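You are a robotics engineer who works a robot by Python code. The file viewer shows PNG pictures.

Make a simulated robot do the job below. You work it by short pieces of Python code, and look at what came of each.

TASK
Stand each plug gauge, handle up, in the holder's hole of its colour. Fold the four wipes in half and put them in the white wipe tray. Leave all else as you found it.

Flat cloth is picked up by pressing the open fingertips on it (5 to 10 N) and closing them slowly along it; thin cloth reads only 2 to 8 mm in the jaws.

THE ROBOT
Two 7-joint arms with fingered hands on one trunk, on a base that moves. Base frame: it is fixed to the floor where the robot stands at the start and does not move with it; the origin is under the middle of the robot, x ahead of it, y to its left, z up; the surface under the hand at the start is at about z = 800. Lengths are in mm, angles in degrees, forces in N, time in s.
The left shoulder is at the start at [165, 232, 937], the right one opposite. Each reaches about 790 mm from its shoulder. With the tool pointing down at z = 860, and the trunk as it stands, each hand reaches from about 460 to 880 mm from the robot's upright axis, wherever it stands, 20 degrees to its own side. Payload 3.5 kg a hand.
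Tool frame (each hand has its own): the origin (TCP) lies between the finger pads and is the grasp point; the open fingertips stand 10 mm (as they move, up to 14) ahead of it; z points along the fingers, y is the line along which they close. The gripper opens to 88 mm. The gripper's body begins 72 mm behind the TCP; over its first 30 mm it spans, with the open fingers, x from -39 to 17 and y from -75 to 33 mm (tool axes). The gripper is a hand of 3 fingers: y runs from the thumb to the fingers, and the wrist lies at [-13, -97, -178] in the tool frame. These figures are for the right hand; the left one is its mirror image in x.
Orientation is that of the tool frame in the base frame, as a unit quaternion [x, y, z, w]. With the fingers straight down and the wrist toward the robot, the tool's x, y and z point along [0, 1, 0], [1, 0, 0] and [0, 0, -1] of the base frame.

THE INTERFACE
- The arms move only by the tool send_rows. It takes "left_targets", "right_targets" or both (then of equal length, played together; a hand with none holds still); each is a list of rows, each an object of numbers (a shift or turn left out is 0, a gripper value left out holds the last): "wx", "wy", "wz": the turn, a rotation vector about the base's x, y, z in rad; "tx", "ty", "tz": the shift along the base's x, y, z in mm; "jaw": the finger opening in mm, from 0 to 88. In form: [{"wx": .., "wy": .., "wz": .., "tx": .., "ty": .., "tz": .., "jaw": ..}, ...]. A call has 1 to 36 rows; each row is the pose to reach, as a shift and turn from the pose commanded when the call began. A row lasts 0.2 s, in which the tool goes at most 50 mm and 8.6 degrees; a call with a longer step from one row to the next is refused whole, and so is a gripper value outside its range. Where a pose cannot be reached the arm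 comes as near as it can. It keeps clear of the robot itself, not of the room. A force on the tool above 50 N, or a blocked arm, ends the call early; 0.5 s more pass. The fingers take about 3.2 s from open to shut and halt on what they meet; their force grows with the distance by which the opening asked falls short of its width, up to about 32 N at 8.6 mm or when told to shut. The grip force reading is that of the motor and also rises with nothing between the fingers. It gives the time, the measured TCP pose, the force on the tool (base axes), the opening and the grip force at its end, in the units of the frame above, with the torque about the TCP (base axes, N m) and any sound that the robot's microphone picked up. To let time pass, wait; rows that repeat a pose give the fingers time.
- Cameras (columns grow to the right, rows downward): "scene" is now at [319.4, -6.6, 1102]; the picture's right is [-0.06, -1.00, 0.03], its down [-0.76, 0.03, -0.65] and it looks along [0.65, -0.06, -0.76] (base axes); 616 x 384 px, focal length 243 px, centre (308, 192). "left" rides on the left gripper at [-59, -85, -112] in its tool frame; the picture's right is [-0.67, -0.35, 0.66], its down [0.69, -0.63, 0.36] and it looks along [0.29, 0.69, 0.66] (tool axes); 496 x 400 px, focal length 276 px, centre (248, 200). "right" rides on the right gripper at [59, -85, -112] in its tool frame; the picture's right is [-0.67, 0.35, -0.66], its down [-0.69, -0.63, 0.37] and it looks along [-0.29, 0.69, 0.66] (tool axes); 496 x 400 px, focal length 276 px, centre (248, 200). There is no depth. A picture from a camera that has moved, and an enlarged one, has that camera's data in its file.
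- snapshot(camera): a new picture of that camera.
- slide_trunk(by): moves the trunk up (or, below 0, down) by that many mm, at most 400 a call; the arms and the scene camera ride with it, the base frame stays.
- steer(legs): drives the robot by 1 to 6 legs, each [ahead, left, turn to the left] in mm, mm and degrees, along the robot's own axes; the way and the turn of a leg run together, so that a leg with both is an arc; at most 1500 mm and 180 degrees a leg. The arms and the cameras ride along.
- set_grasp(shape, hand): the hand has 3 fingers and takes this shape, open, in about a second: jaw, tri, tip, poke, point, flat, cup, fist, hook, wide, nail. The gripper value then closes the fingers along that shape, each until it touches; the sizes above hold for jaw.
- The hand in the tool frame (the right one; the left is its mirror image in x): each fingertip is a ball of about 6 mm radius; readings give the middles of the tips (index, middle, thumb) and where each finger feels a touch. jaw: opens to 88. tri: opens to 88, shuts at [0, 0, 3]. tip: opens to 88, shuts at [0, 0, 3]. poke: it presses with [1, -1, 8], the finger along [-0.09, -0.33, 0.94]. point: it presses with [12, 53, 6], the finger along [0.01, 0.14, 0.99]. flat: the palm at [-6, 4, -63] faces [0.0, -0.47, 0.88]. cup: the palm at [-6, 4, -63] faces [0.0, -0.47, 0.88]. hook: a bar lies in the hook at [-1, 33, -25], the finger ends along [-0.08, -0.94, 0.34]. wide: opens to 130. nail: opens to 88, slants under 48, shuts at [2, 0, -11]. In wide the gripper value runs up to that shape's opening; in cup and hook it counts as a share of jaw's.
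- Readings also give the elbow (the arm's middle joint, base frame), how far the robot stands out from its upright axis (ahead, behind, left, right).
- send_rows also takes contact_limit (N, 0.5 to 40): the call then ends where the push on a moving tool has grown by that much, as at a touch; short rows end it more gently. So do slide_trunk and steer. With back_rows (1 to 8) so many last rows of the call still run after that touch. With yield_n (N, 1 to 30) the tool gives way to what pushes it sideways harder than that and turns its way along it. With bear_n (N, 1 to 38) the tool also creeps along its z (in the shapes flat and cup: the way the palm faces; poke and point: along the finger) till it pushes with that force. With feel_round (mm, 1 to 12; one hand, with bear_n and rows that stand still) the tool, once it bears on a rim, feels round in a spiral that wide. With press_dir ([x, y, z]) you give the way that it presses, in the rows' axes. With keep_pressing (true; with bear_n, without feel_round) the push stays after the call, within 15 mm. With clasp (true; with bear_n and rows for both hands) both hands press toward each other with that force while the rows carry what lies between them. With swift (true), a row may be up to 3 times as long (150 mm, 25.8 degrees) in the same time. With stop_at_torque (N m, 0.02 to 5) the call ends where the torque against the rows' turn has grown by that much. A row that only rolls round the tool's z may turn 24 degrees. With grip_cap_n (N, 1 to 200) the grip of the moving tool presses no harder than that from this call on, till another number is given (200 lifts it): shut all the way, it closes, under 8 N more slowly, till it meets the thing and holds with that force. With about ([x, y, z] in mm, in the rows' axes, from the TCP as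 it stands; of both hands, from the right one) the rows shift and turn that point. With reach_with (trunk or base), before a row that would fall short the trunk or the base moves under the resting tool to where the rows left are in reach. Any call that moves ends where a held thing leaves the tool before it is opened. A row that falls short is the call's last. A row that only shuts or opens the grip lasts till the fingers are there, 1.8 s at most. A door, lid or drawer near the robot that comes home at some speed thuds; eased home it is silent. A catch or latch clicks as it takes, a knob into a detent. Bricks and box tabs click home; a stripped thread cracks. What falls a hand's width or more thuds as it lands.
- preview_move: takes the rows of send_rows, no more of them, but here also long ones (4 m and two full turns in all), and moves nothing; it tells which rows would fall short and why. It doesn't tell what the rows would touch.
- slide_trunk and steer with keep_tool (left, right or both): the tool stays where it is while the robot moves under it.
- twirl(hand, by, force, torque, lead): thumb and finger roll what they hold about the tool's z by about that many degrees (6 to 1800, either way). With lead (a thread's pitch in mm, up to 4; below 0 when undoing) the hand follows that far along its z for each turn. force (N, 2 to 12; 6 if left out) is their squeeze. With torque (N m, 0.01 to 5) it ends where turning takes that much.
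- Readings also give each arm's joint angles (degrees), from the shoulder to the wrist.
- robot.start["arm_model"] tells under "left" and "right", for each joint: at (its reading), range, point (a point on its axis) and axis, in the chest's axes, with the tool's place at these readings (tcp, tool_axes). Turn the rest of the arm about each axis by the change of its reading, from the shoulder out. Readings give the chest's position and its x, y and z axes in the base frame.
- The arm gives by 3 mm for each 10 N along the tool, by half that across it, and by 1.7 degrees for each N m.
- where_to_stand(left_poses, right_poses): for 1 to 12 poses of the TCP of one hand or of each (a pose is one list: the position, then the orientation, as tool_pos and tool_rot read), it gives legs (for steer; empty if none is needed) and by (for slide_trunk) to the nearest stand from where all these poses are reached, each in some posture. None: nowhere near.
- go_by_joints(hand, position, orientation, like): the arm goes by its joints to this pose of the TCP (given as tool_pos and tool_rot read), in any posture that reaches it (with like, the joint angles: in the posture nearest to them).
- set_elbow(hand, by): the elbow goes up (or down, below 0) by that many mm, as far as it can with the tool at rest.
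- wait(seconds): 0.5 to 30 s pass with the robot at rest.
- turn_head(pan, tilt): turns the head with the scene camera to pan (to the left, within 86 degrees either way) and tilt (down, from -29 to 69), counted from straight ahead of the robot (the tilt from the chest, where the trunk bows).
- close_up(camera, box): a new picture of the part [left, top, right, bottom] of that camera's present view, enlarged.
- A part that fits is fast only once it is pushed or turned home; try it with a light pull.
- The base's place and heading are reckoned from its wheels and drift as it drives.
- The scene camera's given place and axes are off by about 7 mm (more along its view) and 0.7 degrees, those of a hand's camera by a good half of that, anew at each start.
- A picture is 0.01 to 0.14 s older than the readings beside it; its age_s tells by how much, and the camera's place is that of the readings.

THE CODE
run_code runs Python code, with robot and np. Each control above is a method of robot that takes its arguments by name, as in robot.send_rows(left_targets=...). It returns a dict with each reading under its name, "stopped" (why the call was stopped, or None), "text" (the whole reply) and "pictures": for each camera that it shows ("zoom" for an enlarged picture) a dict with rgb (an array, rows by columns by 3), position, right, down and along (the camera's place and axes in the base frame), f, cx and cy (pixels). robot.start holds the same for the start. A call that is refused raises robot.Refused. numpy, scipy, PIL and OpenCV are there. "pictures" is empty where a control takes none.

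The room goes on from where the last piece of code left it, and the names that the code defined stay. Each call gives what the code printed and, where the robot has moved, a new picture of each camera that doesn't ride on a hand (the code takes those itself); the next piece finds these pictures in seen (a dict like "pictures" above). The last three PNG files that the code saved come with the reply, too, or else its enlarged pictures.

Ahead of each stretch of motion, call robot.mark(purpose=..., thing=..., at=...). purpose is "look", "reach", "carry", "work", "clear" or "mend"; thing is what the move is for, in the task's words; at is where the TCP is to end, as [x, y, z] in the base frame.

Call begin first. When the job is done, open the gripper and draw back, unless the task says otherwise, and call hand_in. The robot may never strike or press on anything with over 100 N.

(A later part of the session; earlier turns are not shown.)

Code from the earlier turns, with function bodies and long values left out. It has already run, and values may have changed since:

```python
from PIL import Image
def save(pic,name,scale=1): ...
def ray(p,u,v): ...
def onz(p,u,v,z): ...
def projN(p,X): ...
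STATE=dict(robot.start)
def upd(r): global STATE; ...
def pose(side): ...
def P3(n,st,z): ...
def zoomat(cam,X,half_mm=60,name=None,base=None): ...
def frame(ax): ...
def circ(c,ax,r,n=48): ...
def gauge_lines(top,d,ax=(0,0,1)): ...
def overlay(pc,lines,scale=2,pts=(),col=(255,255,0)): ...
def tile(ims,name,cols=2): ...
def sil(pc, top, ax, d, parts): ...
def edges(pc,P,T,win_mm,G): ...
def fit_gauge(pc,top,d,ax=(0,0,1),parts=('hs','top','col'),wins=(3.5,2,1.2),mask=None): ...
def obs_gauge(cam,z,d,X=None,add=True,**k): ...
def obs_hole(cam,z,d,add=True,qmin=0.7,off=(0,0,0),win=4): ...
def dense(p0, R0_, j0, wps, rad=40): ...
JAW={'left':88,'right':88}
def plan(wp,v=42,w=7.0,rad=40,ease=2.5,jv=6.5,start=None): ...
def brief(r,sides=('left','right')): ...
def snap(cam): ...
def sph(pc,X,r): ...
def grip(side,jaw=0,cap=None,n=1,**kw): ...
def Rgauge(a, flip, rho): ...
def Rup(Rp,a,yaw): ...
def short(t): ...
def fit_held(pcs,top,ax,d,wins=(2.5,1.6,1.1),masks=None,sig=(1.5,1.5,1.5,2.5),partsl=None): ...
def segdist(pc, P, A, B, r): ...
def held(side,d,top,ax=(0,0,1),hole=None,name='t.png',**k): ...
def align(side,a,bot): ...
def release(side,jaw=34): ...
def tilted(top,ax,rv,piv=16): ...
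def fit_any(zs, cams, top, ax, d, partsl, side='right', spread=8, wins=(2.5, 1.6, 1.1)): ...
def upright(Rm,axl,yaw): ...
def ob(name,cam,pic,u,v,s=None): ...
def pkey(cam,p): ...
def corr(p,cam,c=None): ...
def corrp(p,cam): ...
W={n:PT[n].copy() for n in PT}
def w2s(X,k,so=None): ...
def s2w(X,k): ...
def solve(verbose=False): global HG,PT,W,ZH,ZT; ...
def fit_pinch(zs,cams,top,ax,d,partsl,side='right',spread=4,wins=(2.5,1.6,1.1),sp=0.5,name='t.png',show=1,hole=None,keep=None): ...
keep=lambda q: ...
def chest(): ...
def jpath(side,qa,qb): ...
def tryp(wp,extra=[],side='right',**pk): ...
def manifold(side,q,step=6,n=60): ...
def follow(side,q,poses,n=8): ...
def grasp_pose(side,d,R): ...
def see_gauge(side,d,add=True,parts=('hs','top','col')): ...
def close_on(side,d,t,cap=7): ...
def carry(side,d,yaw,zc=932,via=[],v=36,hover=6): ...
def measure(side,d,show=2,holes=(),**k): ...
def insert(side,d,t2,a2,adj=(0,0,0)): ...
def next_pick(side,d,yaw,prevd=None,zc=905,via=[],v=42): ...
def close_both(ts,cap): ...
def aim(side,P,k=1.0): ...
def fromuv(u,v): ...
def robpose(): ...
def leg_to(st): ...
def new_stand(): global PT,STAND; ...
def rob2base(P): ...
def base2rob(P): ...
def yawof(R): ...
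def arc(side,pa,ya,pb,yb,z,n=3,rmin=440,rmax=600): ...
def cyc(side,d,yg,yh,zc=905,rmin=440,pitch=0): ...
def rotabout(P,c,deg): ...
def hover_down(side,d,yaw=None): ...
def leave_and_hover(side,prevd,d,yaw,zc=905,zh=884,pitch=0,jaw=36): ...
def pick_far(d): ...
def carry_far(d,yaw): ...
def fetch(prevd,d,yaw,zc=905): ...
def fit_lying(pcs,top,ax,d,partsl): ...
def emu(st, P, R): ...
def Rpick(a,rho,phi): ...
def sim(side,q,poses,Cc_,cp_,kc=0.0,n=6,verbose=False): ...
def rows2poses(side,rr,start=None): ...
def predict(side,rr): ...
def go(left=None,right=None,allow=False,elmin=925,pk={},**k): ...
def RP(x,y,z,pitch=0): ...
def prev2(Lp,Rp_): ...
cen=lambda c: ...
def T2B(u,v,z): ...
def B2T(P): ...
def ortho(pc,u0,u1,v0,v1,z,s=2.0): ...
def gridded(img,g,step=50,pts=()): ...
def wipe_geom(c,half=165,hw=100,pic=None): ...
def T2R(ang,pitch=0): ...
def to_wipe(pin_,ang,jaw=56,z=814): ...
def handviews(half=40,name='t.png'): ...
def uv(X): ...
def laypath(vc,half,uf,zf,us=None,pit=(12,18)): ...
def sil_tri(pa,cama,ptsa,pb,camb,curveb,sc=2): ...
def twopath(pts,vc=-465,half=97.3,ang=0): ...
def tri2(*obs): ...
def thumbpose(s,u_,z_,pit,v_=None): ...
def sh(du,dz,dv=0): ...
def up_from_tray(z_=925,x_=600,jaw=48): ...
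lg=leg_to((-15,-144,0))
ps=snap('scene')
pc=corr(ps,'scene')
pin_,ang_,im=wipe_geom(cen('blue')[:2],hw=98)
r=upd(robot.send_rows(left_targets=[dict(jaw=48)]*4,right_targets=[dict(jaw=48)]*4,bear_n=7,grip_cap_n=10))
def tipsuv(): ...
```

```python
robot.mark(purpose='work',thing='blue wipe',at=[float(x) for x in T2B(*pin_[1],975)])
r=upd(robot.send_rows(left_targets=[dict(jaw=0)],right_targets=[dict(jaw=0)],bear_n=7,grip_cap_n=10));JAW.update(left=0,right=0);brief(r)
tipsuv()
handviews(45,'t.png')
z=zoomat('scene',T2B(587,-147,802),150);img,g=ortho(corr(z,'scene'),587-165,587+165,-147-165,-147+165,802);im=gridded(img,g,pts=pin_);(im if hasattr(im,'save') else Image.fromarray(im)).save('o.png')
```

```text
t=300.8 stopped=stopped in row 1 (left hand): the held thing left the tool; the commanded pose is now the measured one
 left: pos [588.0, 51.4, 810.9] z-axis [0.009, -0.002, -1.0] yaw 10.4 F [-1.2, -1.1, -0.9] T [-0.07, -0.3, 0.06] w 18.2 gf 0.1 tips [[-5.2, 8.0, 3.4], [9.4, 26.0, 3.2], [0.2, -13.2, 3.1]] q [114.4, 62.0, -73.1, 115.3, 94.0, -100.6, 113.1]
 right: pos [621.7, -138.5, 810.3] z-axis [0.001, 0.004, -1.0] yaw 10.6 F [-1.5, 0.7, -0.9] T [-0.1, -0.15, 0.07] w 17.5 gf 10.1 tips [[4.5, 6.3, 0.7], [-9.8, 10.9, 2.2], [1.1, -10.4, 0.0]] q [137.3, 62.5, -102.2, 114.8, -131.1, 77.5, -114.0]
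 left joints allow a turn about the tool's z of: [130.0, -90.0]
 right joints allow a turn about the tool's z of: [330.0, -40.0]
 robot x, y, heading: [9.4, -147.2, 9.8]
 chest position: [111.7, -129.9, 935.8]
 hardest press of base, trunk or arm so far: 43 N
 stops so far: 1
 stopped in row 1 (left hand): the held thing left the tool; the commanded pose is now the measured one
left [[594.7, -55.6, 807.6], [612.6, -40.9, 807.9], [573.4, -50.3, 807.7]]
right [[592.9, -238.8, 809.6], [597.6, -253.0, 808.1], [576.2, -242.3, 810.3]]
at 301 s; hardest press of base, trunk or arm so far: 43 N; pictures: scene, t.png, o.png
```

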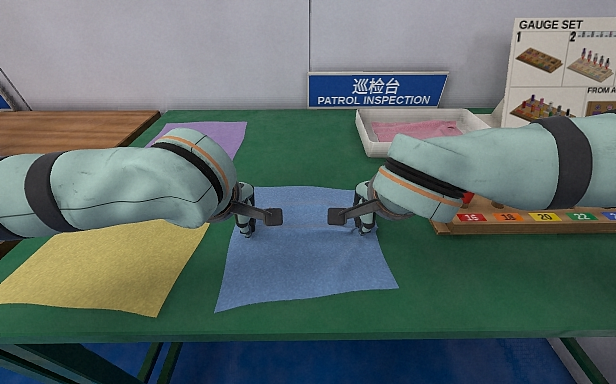

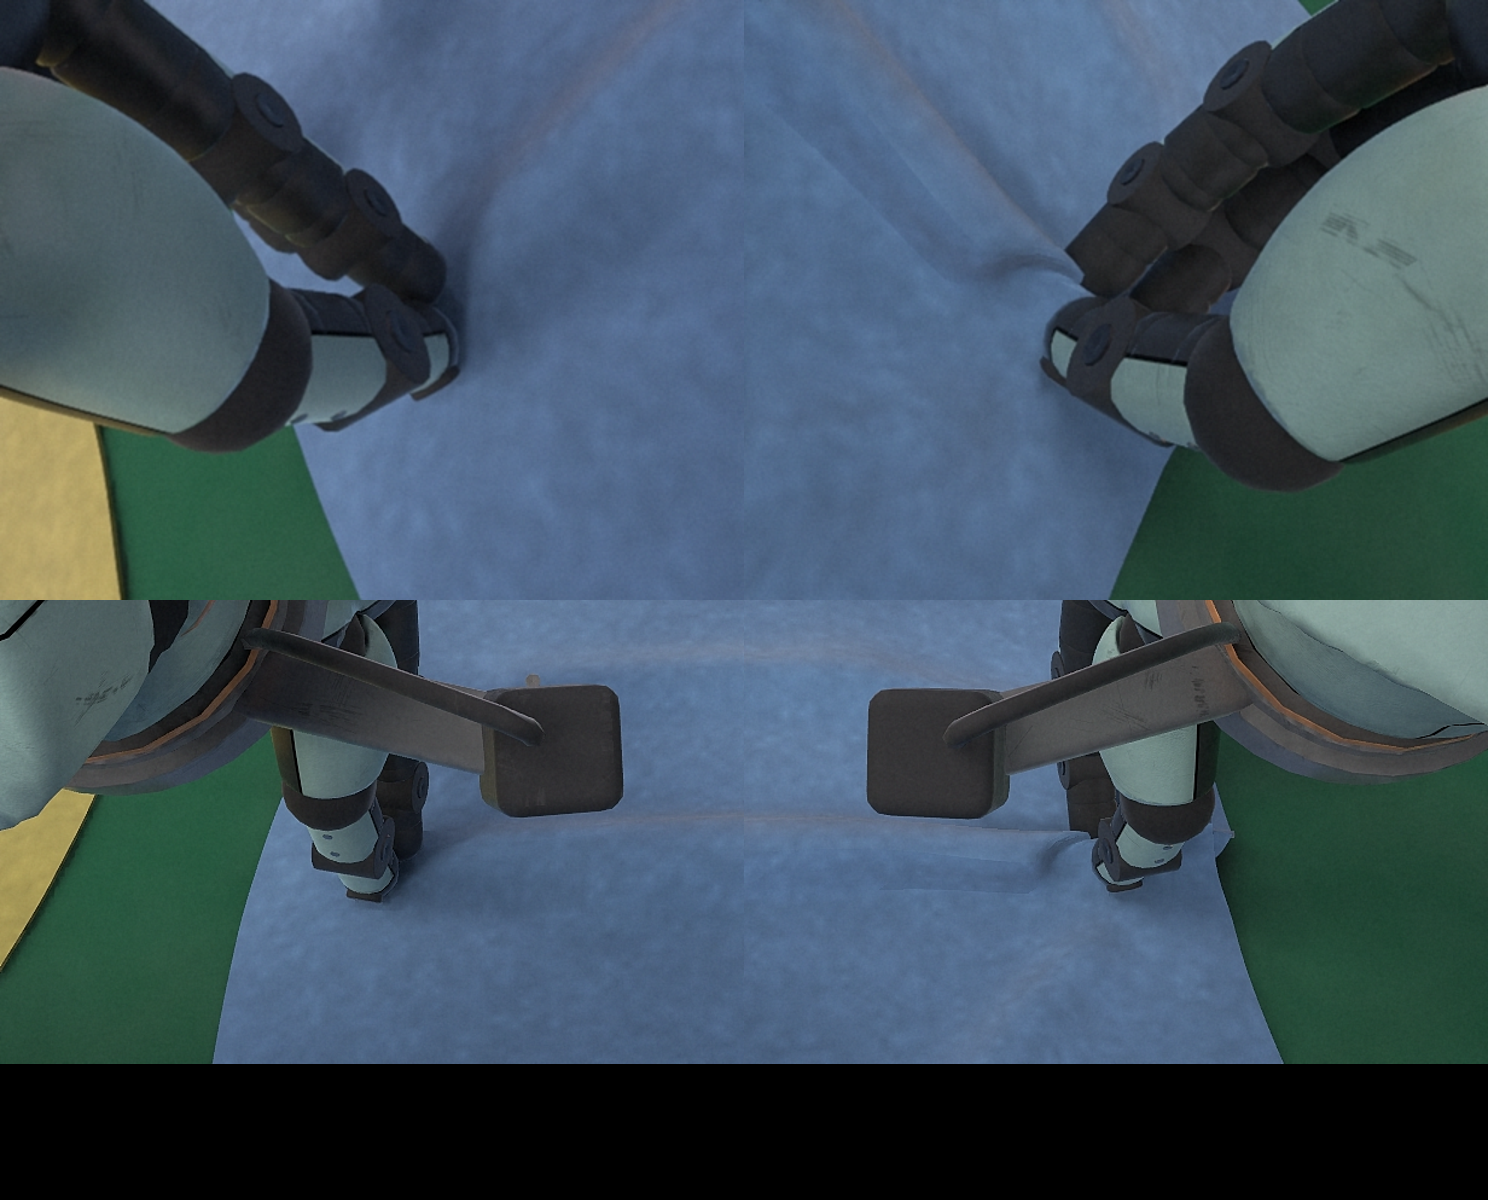

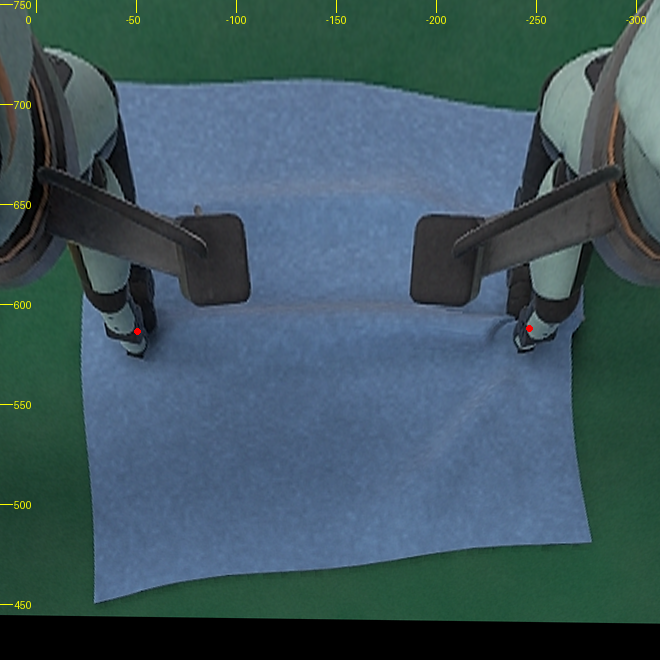

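```python
robot.mark(purpose='mend',thing='blue wipe',at=[float(x) for x in T2B(585,-50,810)])
a_=sh(-1,4);b_=sh(-1,1)
r=upd(robot.send_rows(left_targets=[dict(**sh(-0.5,4),jaw=24),dict(**a_,jaw=30),dict(**a_,jaw=36),dict(**a_,jaw=42),dict(**a_,jaw=48),dict(**b_,jaw=48)],grip_cap_n=30));JAW['left']=48;brief(r,['left'])
r=upd(robot.send_rows(left_targets=[dict(jaw=48)]*3+[dict(jaw=30)],bear_n=7));JAW['left']=30;brief(r,['left'])
tipsuv()
handviews(45,'t.png')
def orth(c,name='o.png',half=165,pts=[]):
    z=zoomat('scene',T2B(c[0],c[1],802),150);img,g=ortho(corr(z,'scene'),c[0]-half,c[0]+half,c[1]-half,c[1]+half,802);im=gridded(img,g,pts=pts);(im if hasattr(im,'save') else Image.fromarray(im)).save(name)
orth((587,-147))
```

```text
t=304.0 stopped=None
 left: pos [586.8, 51.2, 811.0] z-axis [0.009, -0.002, -1.0] yaw 10.4 F [-1.4, -1.5, -1.0] T [-0.12, -0.42, 0.12] w 46.2 gf 0.1 tips [[-5.1, 28.4, 3.5], [9.9, 29.3, 2.9], [0.2, -30.2, 2.4]] q [114.4, 62.0, -73.1, 115.4, 94.1, -100.6, 113.3]
 left joints allow a turn about the tool's z of: [130.0, -90.0]
 robot x, y, heading: [9.4, -147.2, 9.8]
 chest position: [111.1, -129.6, 936.1]
 hardest press of base, trunk or arm so far: 43 N
 stops so far: 1
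t=306.2 stopped=None
 left: pos [586.9, 51.5, 808.6] z-axis [0.009, -0.002, -1.0] yaw 10.4 F [-0.8, -0.1, 1.5] T [-0.19, -0.24, 0.07] w 16.8 gf 6.6 tips [[-4.7, 6.8, 1.3], [8.7, 12.6, 1.5], [-1.2, -2.9, -2.0]] q [114.0, 62.0, -73.2, 115.5, 93.6, -100.4, 113.3]
 left_mean force: [-0.99, -0.32, 5.24]
 right_mean force: [0.99, 0.87, 5.52]
 left joints allow a turn about the tool's z of: [130.0, -90.0]
 robot x, y, heading: [9.4, -147.2, 9.8]
 chest position: [111.0, -129.8, 936.0]
 hardest press of base, trunk or arm so far: 43 N
 stops so far: 1
left [[592.4, -54.8, 807.4], [598.1, -41.4, 807.2], [582.6, -51.4, 810.6]]
right [[588.8, -238.1, 809.5], [590.0, -252.4, 808.7], [577.0, -241.2, 810.8]]
at 307 s; hardest press of base, trunk or arm so far: 43 N; pictures: scene, t.png, o.png
```

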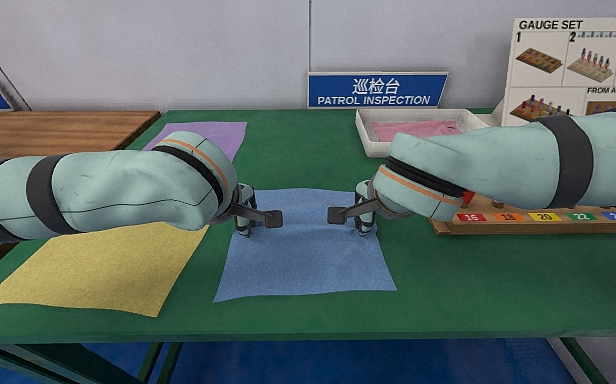

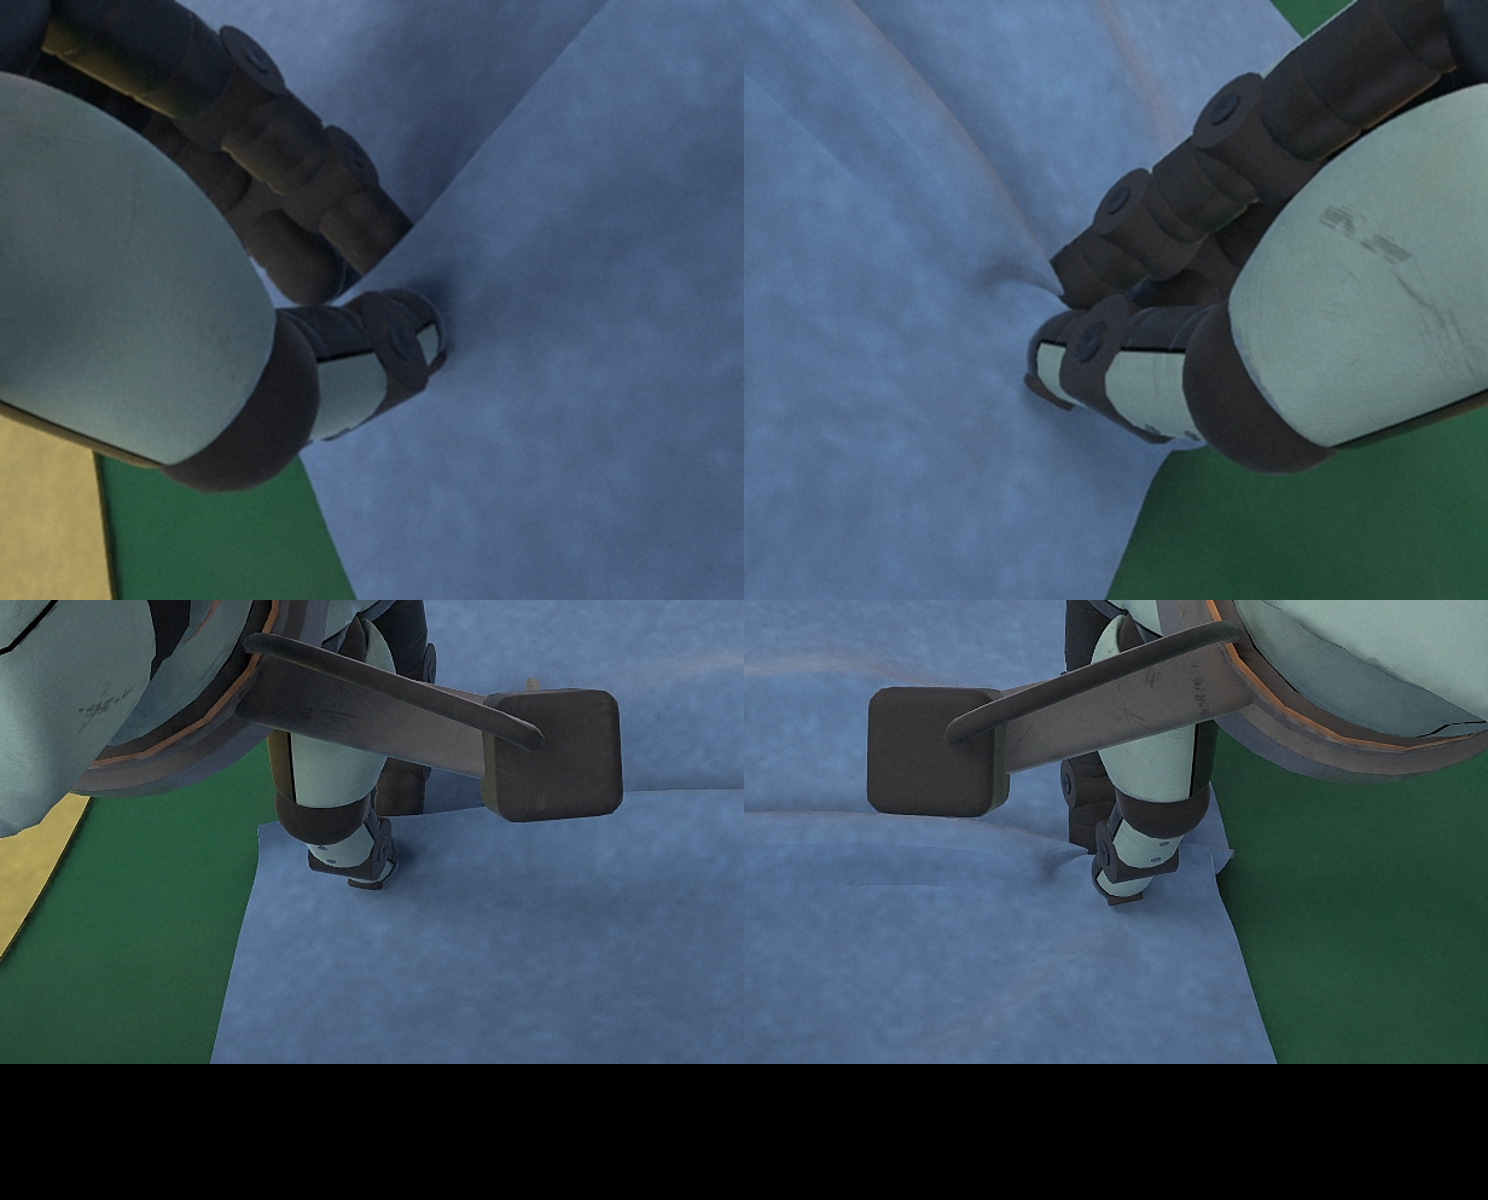

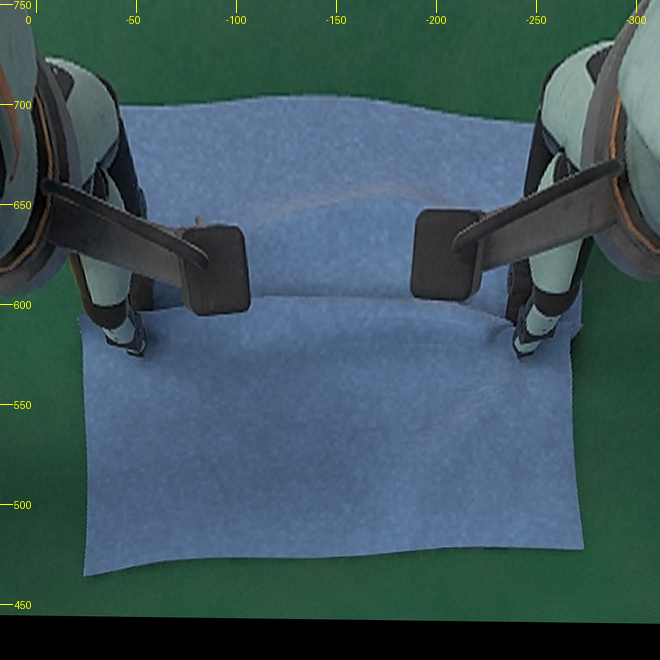

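```python
brief(STATE)
handviews(22,'t.png')
```

```text
t=306.2 stopped=None
 left: pos [586.9, 51.5, 808.6] z-axis [0.009, -0.002, -1.0] yaw 10.4 F [-0.8, -0.1, 1.5] T [-0.19, -0.24, 0.07] w 16.8 gf 6.6 tips [[-4.7, 6.8, 1.3], [8.7, 12.6, 1.5], [-1.2, -2.9, -2.0]] q [114.0, 62.0, -73.2, 115.5, 93.6, -100.4, 113.3]
 right: pos [621.8, -138.1, 812.1] z-axis [0.003, 0.003, -1.0] yaw 10.6 F [1.0, 0.9, 4.8] T [-0.11, -0.04, 0.16] w 0.0 gf 10.0 tips [[4.8, 2.0, 2.6], [-9.5, 3.1, 3.4], [1.8, -9.8, 1.3]] q [137.4, 62.5, -102.2, 114.6, -130.9, 77.5, -114.1]
 left_mean force: [-0.99, -0.32, 5.24]
 right_mean force: [0.99, 0.87, 5.52]
 left joints allow a turn about the tool's z of: [130.0, -90.0]
 robot x, y, heading: [9.4, -147.2, 9.8]
 chest position: [111.0, -129.8, 936.0]
 hardest press of base, trunk or arm so far: 43 N
 stops so far: 1
at 307 s; hardest press of base, trunk or arm so far: 43 N; pictures: t.png
```

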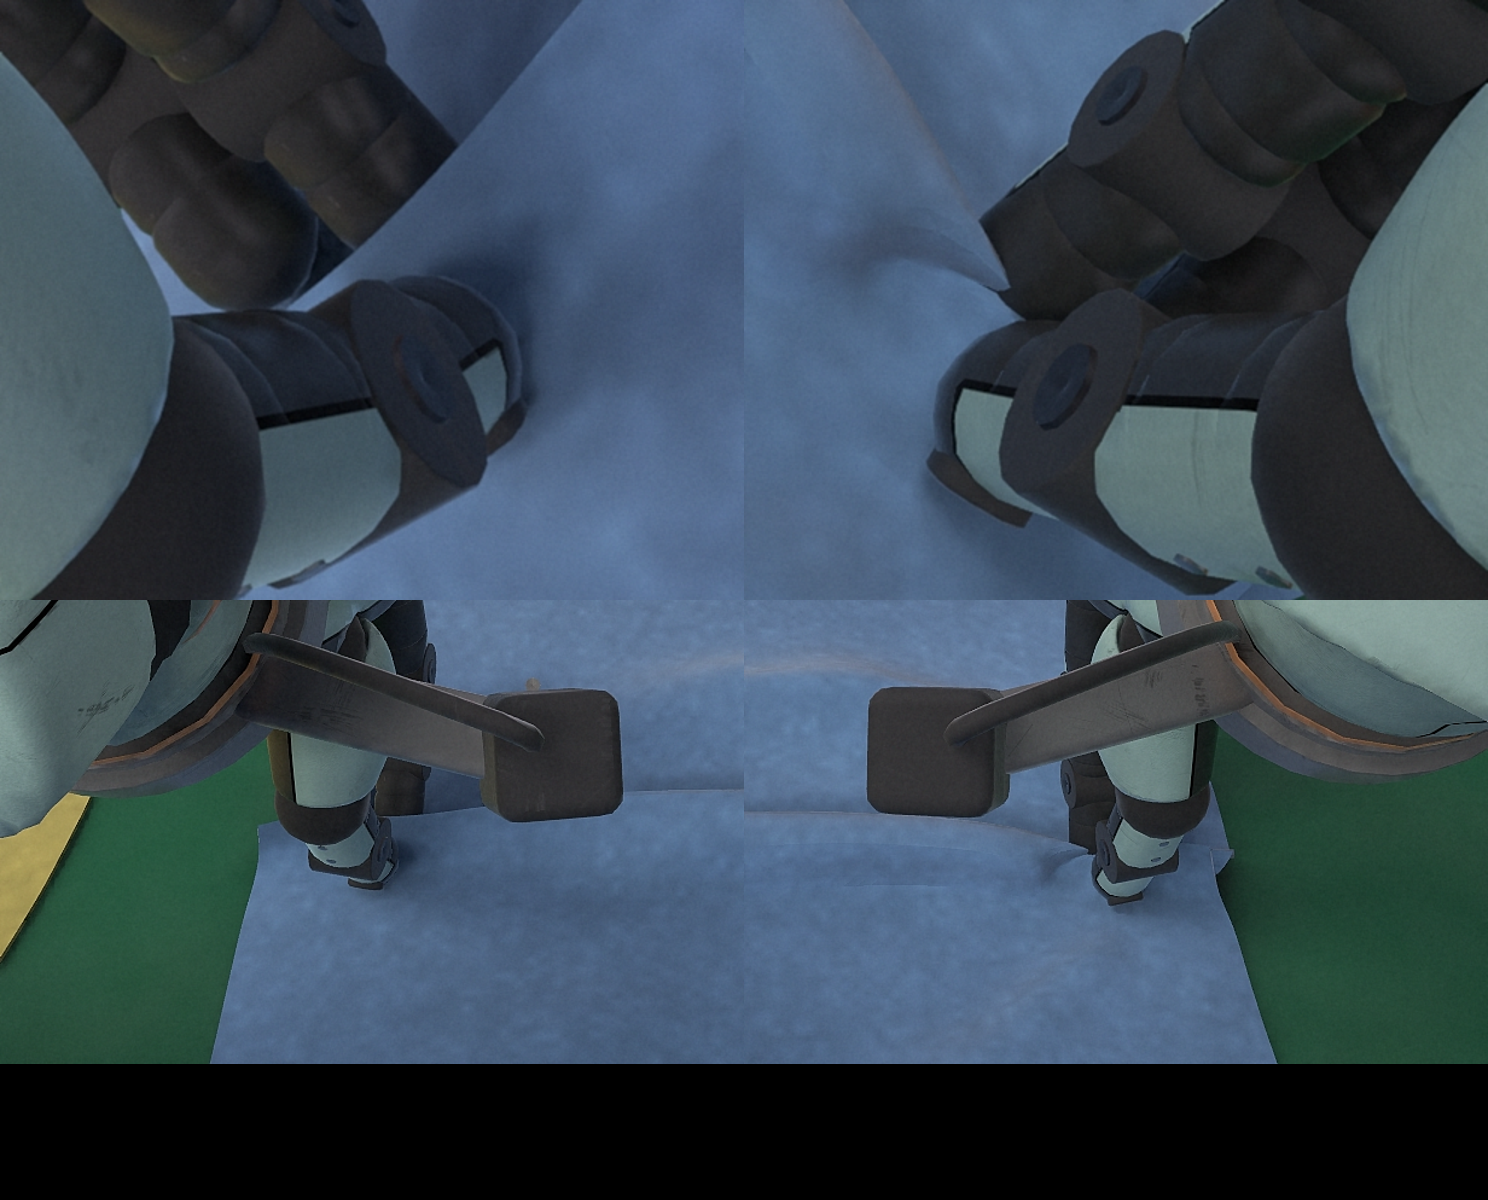

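```python
robot.mark(purpose='work',thing='blue wipe',at=[float(x) for x in T2B(586,-244,990)])
r=upd(robot.send_rows(left_targets=[dict(jaw=0)],grip_cap_n=8));JAW['left']=0;brief(r,['left'])
zs=[2,5,9,14,20,27,32]
r=upd(robot.send_rows(left_targets=[dict(tz=k*1.08) for k in zs],right_targets=[dict(tz=k) for k in zs]));brief(r)
handviews(45,'t.png')
```

```text
t=307.4 stopped=None
 left: pos [587.3, 51.6, 809.4] z-axis [0.009, -0.002, -1.0] yaw 10.4 F [0.8, 0.3, 3.5] T [-0.18, -0.34, 0.07] w 10.9 gf 7.9 tips [[-5.0, 5.4, 2.0], [9.4, 12.8, 2.0], [-1.4, -7.2, 1.7]] q [114.0, 62.0, -73.1, 115.4, 93.6, -100.4, 113.2]
 left_mean force: [-0.04, 0.05, 2.74]
 right_mean force: [0.95, 0.86, 5.32]
 left joints allow a turn about the tool's z of: [130.0, -90.0]
 robot x, y, heading: [9.4, -147.2, 9.8]
 chest position: [110.9, -129.9, 936.2]
 hardest press of base, trunk or arm so far: 43 N
 stops so far: 1
t=309.3 stopped=None
 left: pos [587.1, 51.3, 842.2] z-axis [0.006, -0.002, -1.0] yaw 10.4 F [-0.9, 0.5, -1.0] T [-0.33, -0.34, -0.1] w 8.6 gf 8.5 tips [[-4.0, 4.8, 1.9], [8.9, 8.9, 1.9], [-0.5, -7.2, 0.8]] q [118.1, 62.8, -72.0, 114.1, 99.3, -102.8, 112.2]
 right: pos [621.4, -138.6, 841.4] z-axis [-0.0, 0.003, -1.0] yaw 10.6 F [0.5, 1.6, -1.9] T [-0.11, 0.03, 0.0] w 0.0 gf 10.4 tips [[4.8, 2.0, 2.6], [-9.5, 3.1, 3.4], [1.8, -9.8, 1.3]] q [140.6, 63.5, -100.9, 113.6, -127.0, 79.5, -118.3]
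 left joints allow a turn about the tool's z of: [130.0, -80.0]
 right joints allow a turn about the tool's z of: [330.0, -40.0]
 robot x, y, heading: [9.4, -147.2, 9.8]
 chest position: [111.9, -129.7, 935.9]
 hardest press of base, trunk or arm so far: 43 N
 stops so far: 1
at 309 s; hardest press of base, trunk or arm so far: 43 N; pictures: scene, t.png
```

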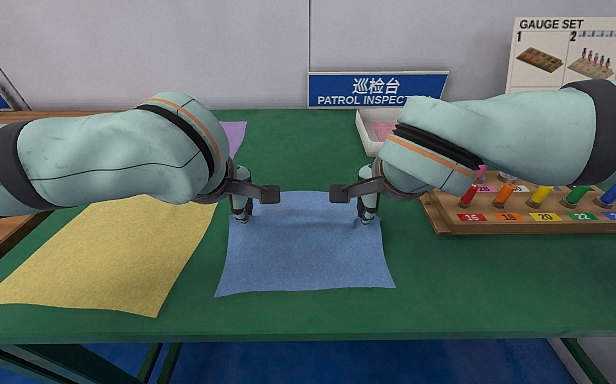

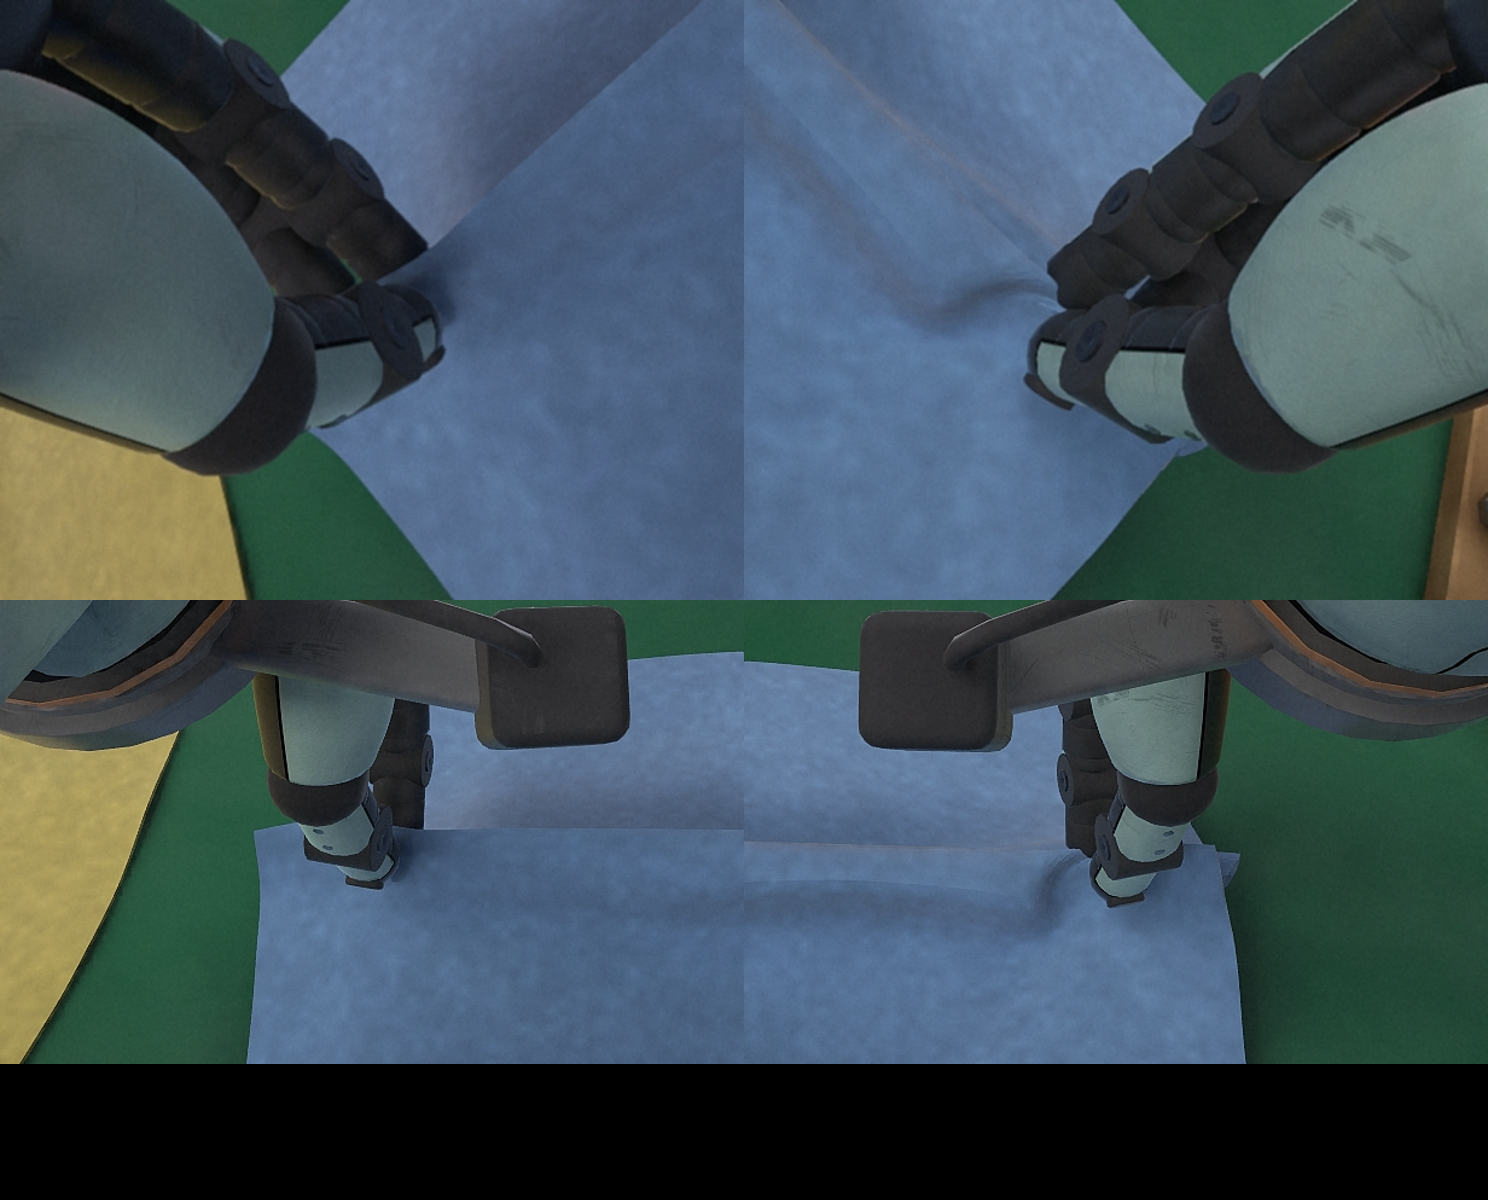

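```python
def lift_to(z_,x_=None,pit=0,v=30,**kw):
    q={s:base2rob(pose(s)[0]) for s in('left','right')};half=np.linalg.norm(q['left'][:2]-q['right'][:2])/2
    wp={}
    for s,sg in(('left',1),('right',-1)):
        wp[s]=[(rob2base([q[s][0],q[s][1],(z_+q[s][2])/2]),None,None),(*RP(x_ or (q['left'][0]+q['right'][0])/2,sg*half,z_,pit),None)]
    return go(**wp,pk=dict(v=v,rad=60,ease=3),**kw)
r=lift_to(1012,603)
c=(pose('left')[0]+pose('right')[0])/2-[0,0,60]
z=zoomat('scene',c,110);save(z,'z.png',2)
pl=snap('left');pr=snap('right')
tile([Image.fromarray(x['rgb']).resize((744,600)) for x in(pl,pr)],'t.png',2)
```

```text
left elbow predicted: min 1007 end 1087
  right elbow predicted: min 1084 end 1146
rows 9 t=311.6 stopped=None
 left: pos [587.4, 50.1, 1011.3] z-axis [0.003, -0.005, -1.0] yaw 9.8 F [-0.3, -0.8, -0.7] T [-0.25, -0.14, 0.12] w 8.6 gf 8.2 tips [[-4.0, 4.8, 1.9], [8.9, 8.9, 1.9], [-0.5, -7.2, 0.8]] q [138.2, 61.0, -69.3, 95.9, 123.2, -116.0, 104.0]
 right: pos [620.6, -139.9, 1011.5] z-axis [0.003, 0.0, -1.0] yaw 9.7 F [-0.4, 1.6, -0.3] T [-0.21, -0.14, -0.12] w 0.0 gf 10.3 tips [[4.8, 2.0, 2.6], [-9.5, 3.1, 3.4], [1.8, -9.8, 1.3]] q [157.2, 62.5, -96.9, 95.8, -111.9, 94.8, -143.6]
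 left joints allow a turn about the tool's z of: [100.0, -70.0]
 right joints allow a turn about the tool's z of: [100.0, -20.0]
 robot x, y, heading: [9.4, -147.2, 9.8]
 chest position: [111.8, -129.8, 935.9]
 hardest press of base, trunk or arm so far: 43 N
 stops so far: 1
 elbows [339.0, 271.0, 1088.0] [418.0, -434.0, 1145.0]
at 313 s; hardest press of base, trunk or arm so far: 43 N; pictures: scene, z.png, t.png
```

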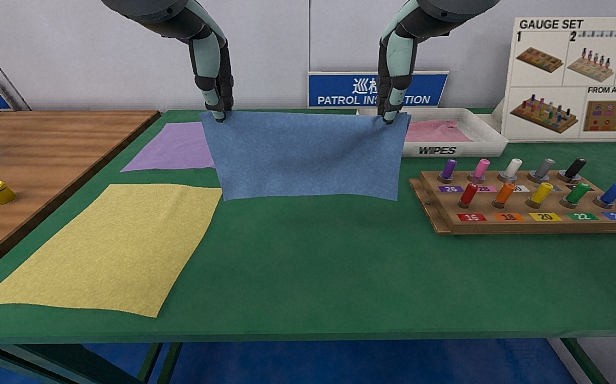

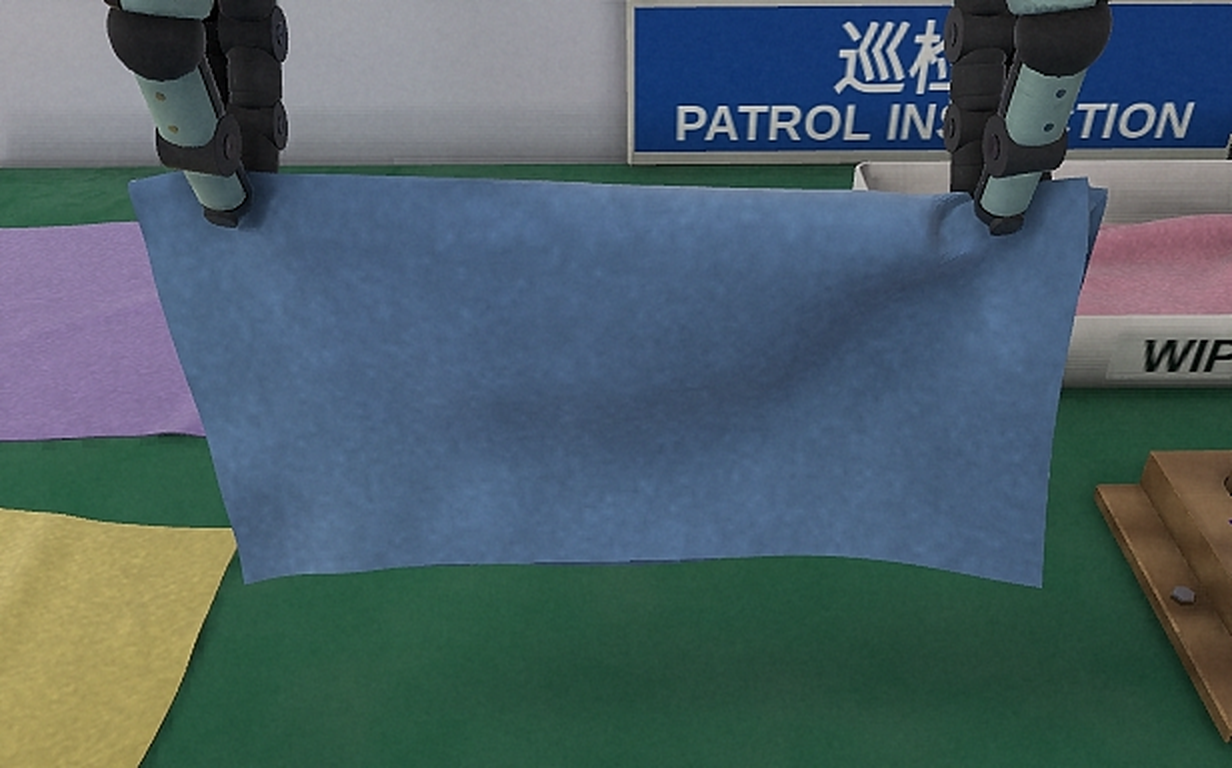

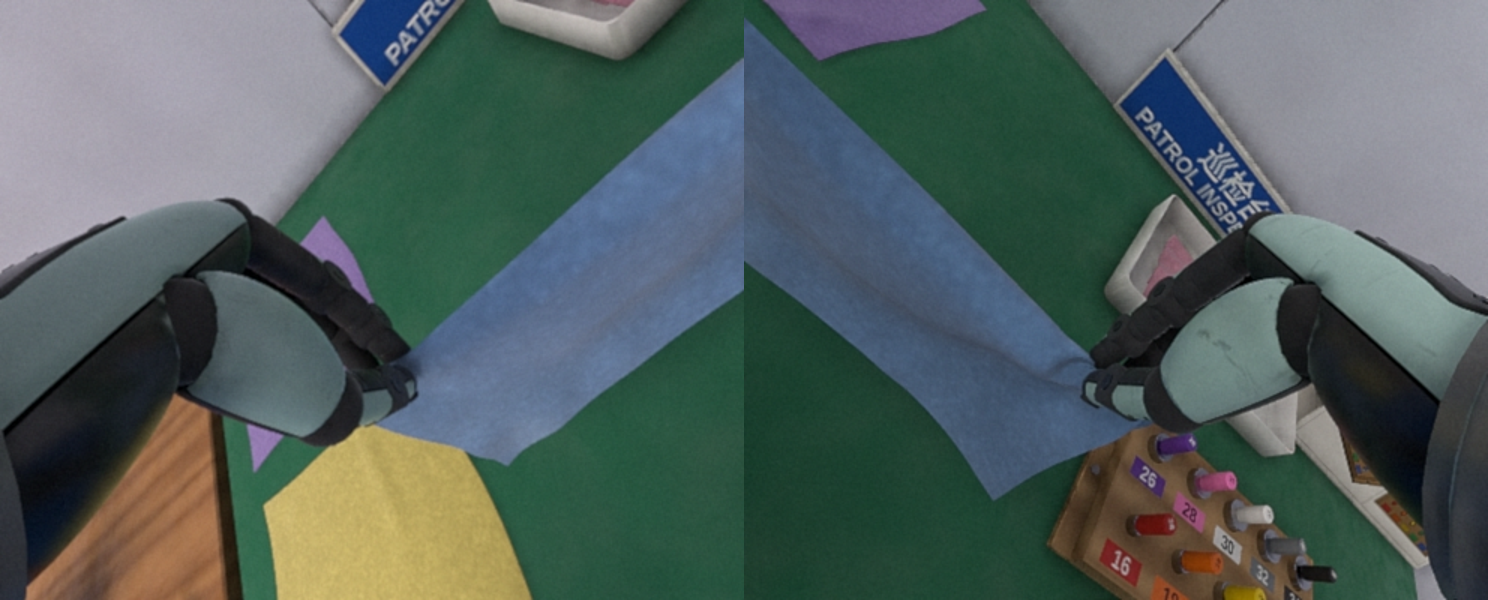

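```python
for nm,a_,cam,pic,b_ in(('nl',(245,583),'left',pl,(508,464)),('nr',(1042,587),'right',pr,(251,499))):
    print(nm,B2T(tri2((z,'scene',a_[0]/2,a_[1]/2),(pic,cam,b_[0]/1.5,b_[1]/1.5))))
pc=corr(z,'scene')
def onu(pc,x,y,u_):
    o_,d_=ray(pc,x,y);a=B2T(o_);b=B2T(o_+d_);return a+(b-a)*(u_-a[0])/(b[0]-a[0])
print(B2T(pose('left')[0]),B2T(pose('right')[0]),onu(pc,130/2,182/2,588),onu(pc,1088/2,179/2,588),onu(pc,600/2,184/2,588))
```

```text
nl [580.2 -28.1 881.5]
nr [ 554.8 -273.4  899.1]
[ 585.8  -51.6 1011.3] [ 585.3 -244.5 1011.5] [ 588.   -25.5 1010.7] [ 588.  -269.4 1009.6] [ 588.  -144.7 1009.2]
at 313 s; hardest press of base, trunk or arm so far: 43 N; pictures: none, as the robot has not moved
```

```python
robot.mark(purpose='carry',thing='blue wipe',at=[float(x) for x in T2B(970,-562,826)])
lg=leg_to((180,-465,0));print(lg);r=upd(robot.steer(legs=[lg]));brief(r);assert not r['stopped']
new_stand()
ps=snap('scene');save(ps,'a_scene.png',2);pc=corr(ps,'scene')
for n in ('c_pur_fr','c_pur_nr','screw'): print(n,np.round(2*projN(pc,PT[n]),1))
print([n for n in W])
```

```text
[198.63421527436552, -319.4728299469329, 0.3128487716740729]
t=315.6 stopped=None
 left: pos [840.0, -221.4, 1011.0] z-axis [0.001, 0.002, -1.0] yaw 10.6 F [-0.1, -1.1, 0.0] T [-0.06, 0.06, 0.01] w 8.6 gf 7.9 tips [[-4.0, 4.8, 1.9], [8.9, 8.9, 1.9], [-0.5, -7.2, 0.8]] q [138.4, 60.8, -69.5, 95.7, 123.3, -116.3, 104.1]
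 right: pos [875.8, -410.8, 1011.0] z-axis [0.003, 0.0, -1.0] yaw 10.6 F [0.1, 1.8, 1.0] T [-0.47, 0.07, 0.07] w 0.0 gf 10.0 tips [[4.8, 2.0, 2.6], [-9.5, 3.1, 3.4], [1.8, -9.8, 1.3]] q [157.2, 62.6, -96.9, 95.8, -111.9, 94.8, -143.6]
 robot x, y, heading: [261.6, -423.6, 10.5]
 chest position: [366.5, -407.2, 935.8]
 hardest press of base, trunk or arm so far: 43 N
 stops so far: 1
c_pur_fr [222.7 310.5]
c_pur_nr [ 38.8 472.1]
screw [483.8 627.1]
['c_blue_fl', 'c_blue_fr', 'c_blue_nl', 'c_blue_nr', 'c_pink_fl', 'c_pink_fr', 'c_pink_nl', 'c_pink_nr', 'c_pur_fl', 'c_pur_fr', 'c_pur_nl', 'c_pur_nr', 'c_yel_fl', 'c_yel_fr', 'c_yel_nr', 'g16', 'g18', 'g20', 'g22', 'g24', 'g28', 'g30', 'g32', 'g34', 'h16', 'h18', 'h20', 'h22', 'h24', 'h26', 'h28', 'h30', 'h32', 'h34', 'screw', 'tip0_a', 'tip1_a', 'tip2_a', 'gold26', 'g26']
at 316 s; hardest press of base, trunk or arm so far: 43 N; pictures: scene, a_scene.png
```

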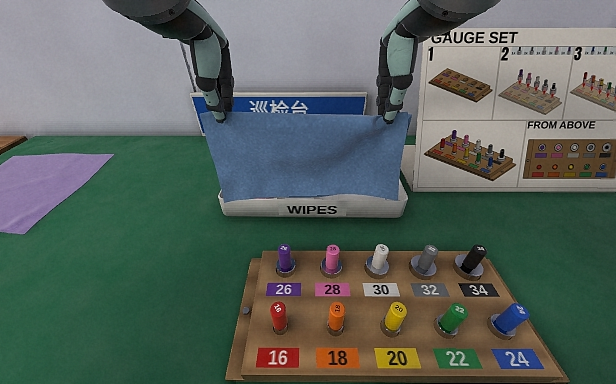

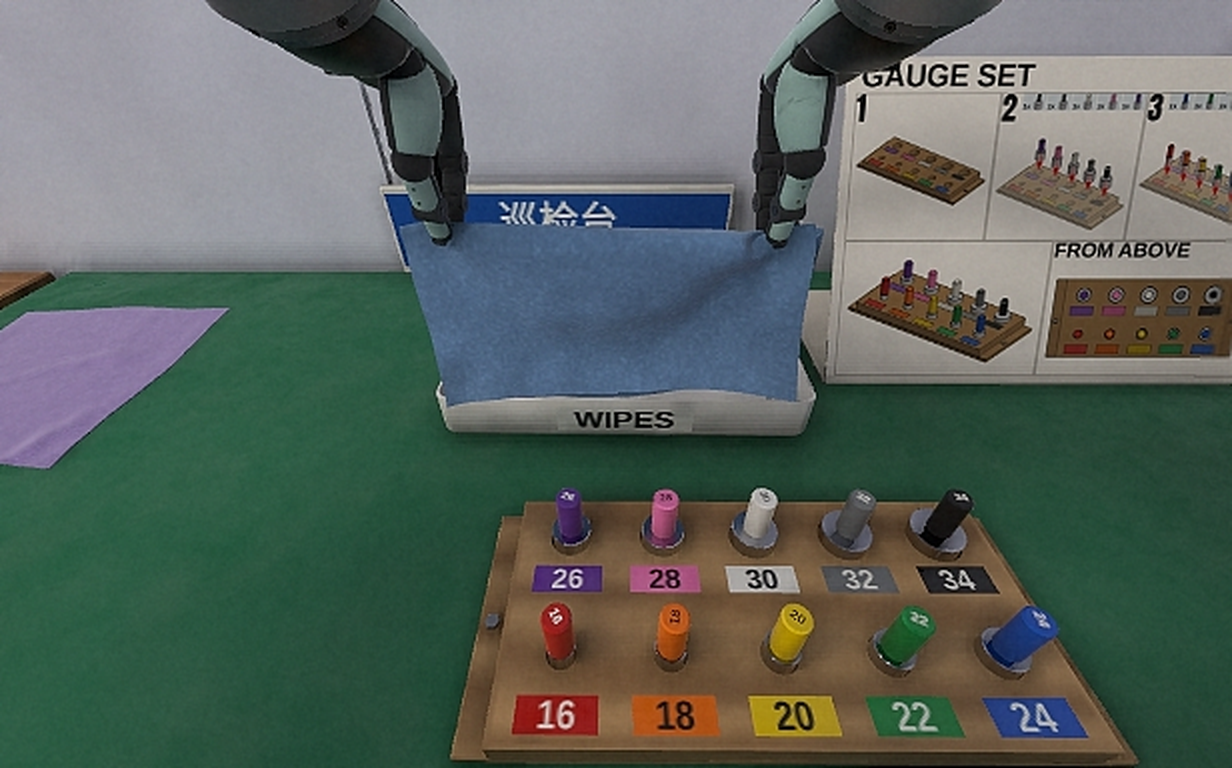

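```python
ob('c_pur_fr','scene',ps,229/2,309.5/2,0.6);ob('c_pur_nr','scene',ps,49/2,468.5/2,0.6);ob('screw','scene',ps,492/2,620.5/2,0.6);ob('c_pur_fl','scene',ps,30/2,312.5/2,0.8)
solve();pc=corr(ps,'scene')
for nm,px,z_ in(('nl base',(450,434),801),('nr base',(803,435),801),('card bl',(825,383),801)):
    print(nm,B2T(onz(pc,px[0]/2,px[1]/2,z_)))
for s in('left','right'):print(s,B2T(pose(s)[0]))
def lay(zf,uf=977,vc=-465):
    half=np.linalg.norm(pose('left')[0][:2]-pose('right')[0][:2])/2
    wp=twopath([(778,950,0),(830,922,0),(905,886,1),(958,zf+20,3),(uf,zf,3)],vc=vc,half=half)
    return go(**wp,pk=dict(v=23,rad=20,ease=3),hold=1)
r=lay(828)
z=zoomat('scene',T2B(921,-465,810),125);save(z,'z.png',2)
```

```text
cal {'scene': [2.35, -3.02, -2.73, 0.01, 0.16, 0.37], 'left': [-0.05, 2.33, 5.44, -0.3, -0.03, -0.07], 'right': [-3.11, 2.23, -7.12, 0.05, -0.39, 0.29]} zt,hg,zh [800.5  61.9 826.4] rms 0.39 stand [4.88, -4.88, -0.24] last pose err [-0.0, 0.0, 0.05, 0.01, -0.01, -0.0]
nl base [ 819.8 -304.8  801. ]
nr base [ 818.7 -627.8  801. ]
card bl [ 893. -672.  801.]
left [ 783.1 -358.5 1011. ]
right [ 785.6 -551.2 1011. ]
  left elbow predicted: min 962 end 962
  right elbow predicted: min 1020 end 1020
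rows 17 t=322.0 stopped=None
 left: pos [1031.5, -197.7, 828.0] z-axis [0.049, 0.011, -0.999] yaw 10.1 F [-1.0, -0.3, -0.2] T [-0.29, -0.12, 0.06] w 8.6 gf 8.6 tips [[-4.0, 4.8, 1.9], [8.9, 8.9, 1.9], [-0.5, -7.2, 0.8]] q [115.3, 38.5, -67.7, 57.2, 84.8, -82.6, 70.5]
 right: pos [1064.8, -388.1, 828.0] z-axis [0.049, 0.009, -0.999] yaw 10.0 F [0.4, 2.4, 0.5] T [-0.25, -0.01, 0.02] w 0.0 gf 10.0 tips [[4.8, 2.0, 2.6], [-9.5, 3.1, 3.4], [1.8, -9.8, 1.3]] q [128.0, 44.3, -97.1, 60.9, -116.2, 66.2, -146.0]
 left joints allow a turn about the tool's z of: [50.0, -40.0]
 right joints allow a turn about the tool's z of: [50.0, -20.0]
 robot x, y, heading: [261.6, -423.5, 10.5]
 chest position: [366.9, -406.8, 935.9]
 hardest press of base, trunk or arm so far: 43 N
 stops so far: 1
 elbows [667.0, -73.0, 964.0] [757.0, -627.0, 1021.0]
at 322 s; hardest press of base, trunk or arm so far: 43 N; pictures: scene, z.png
```

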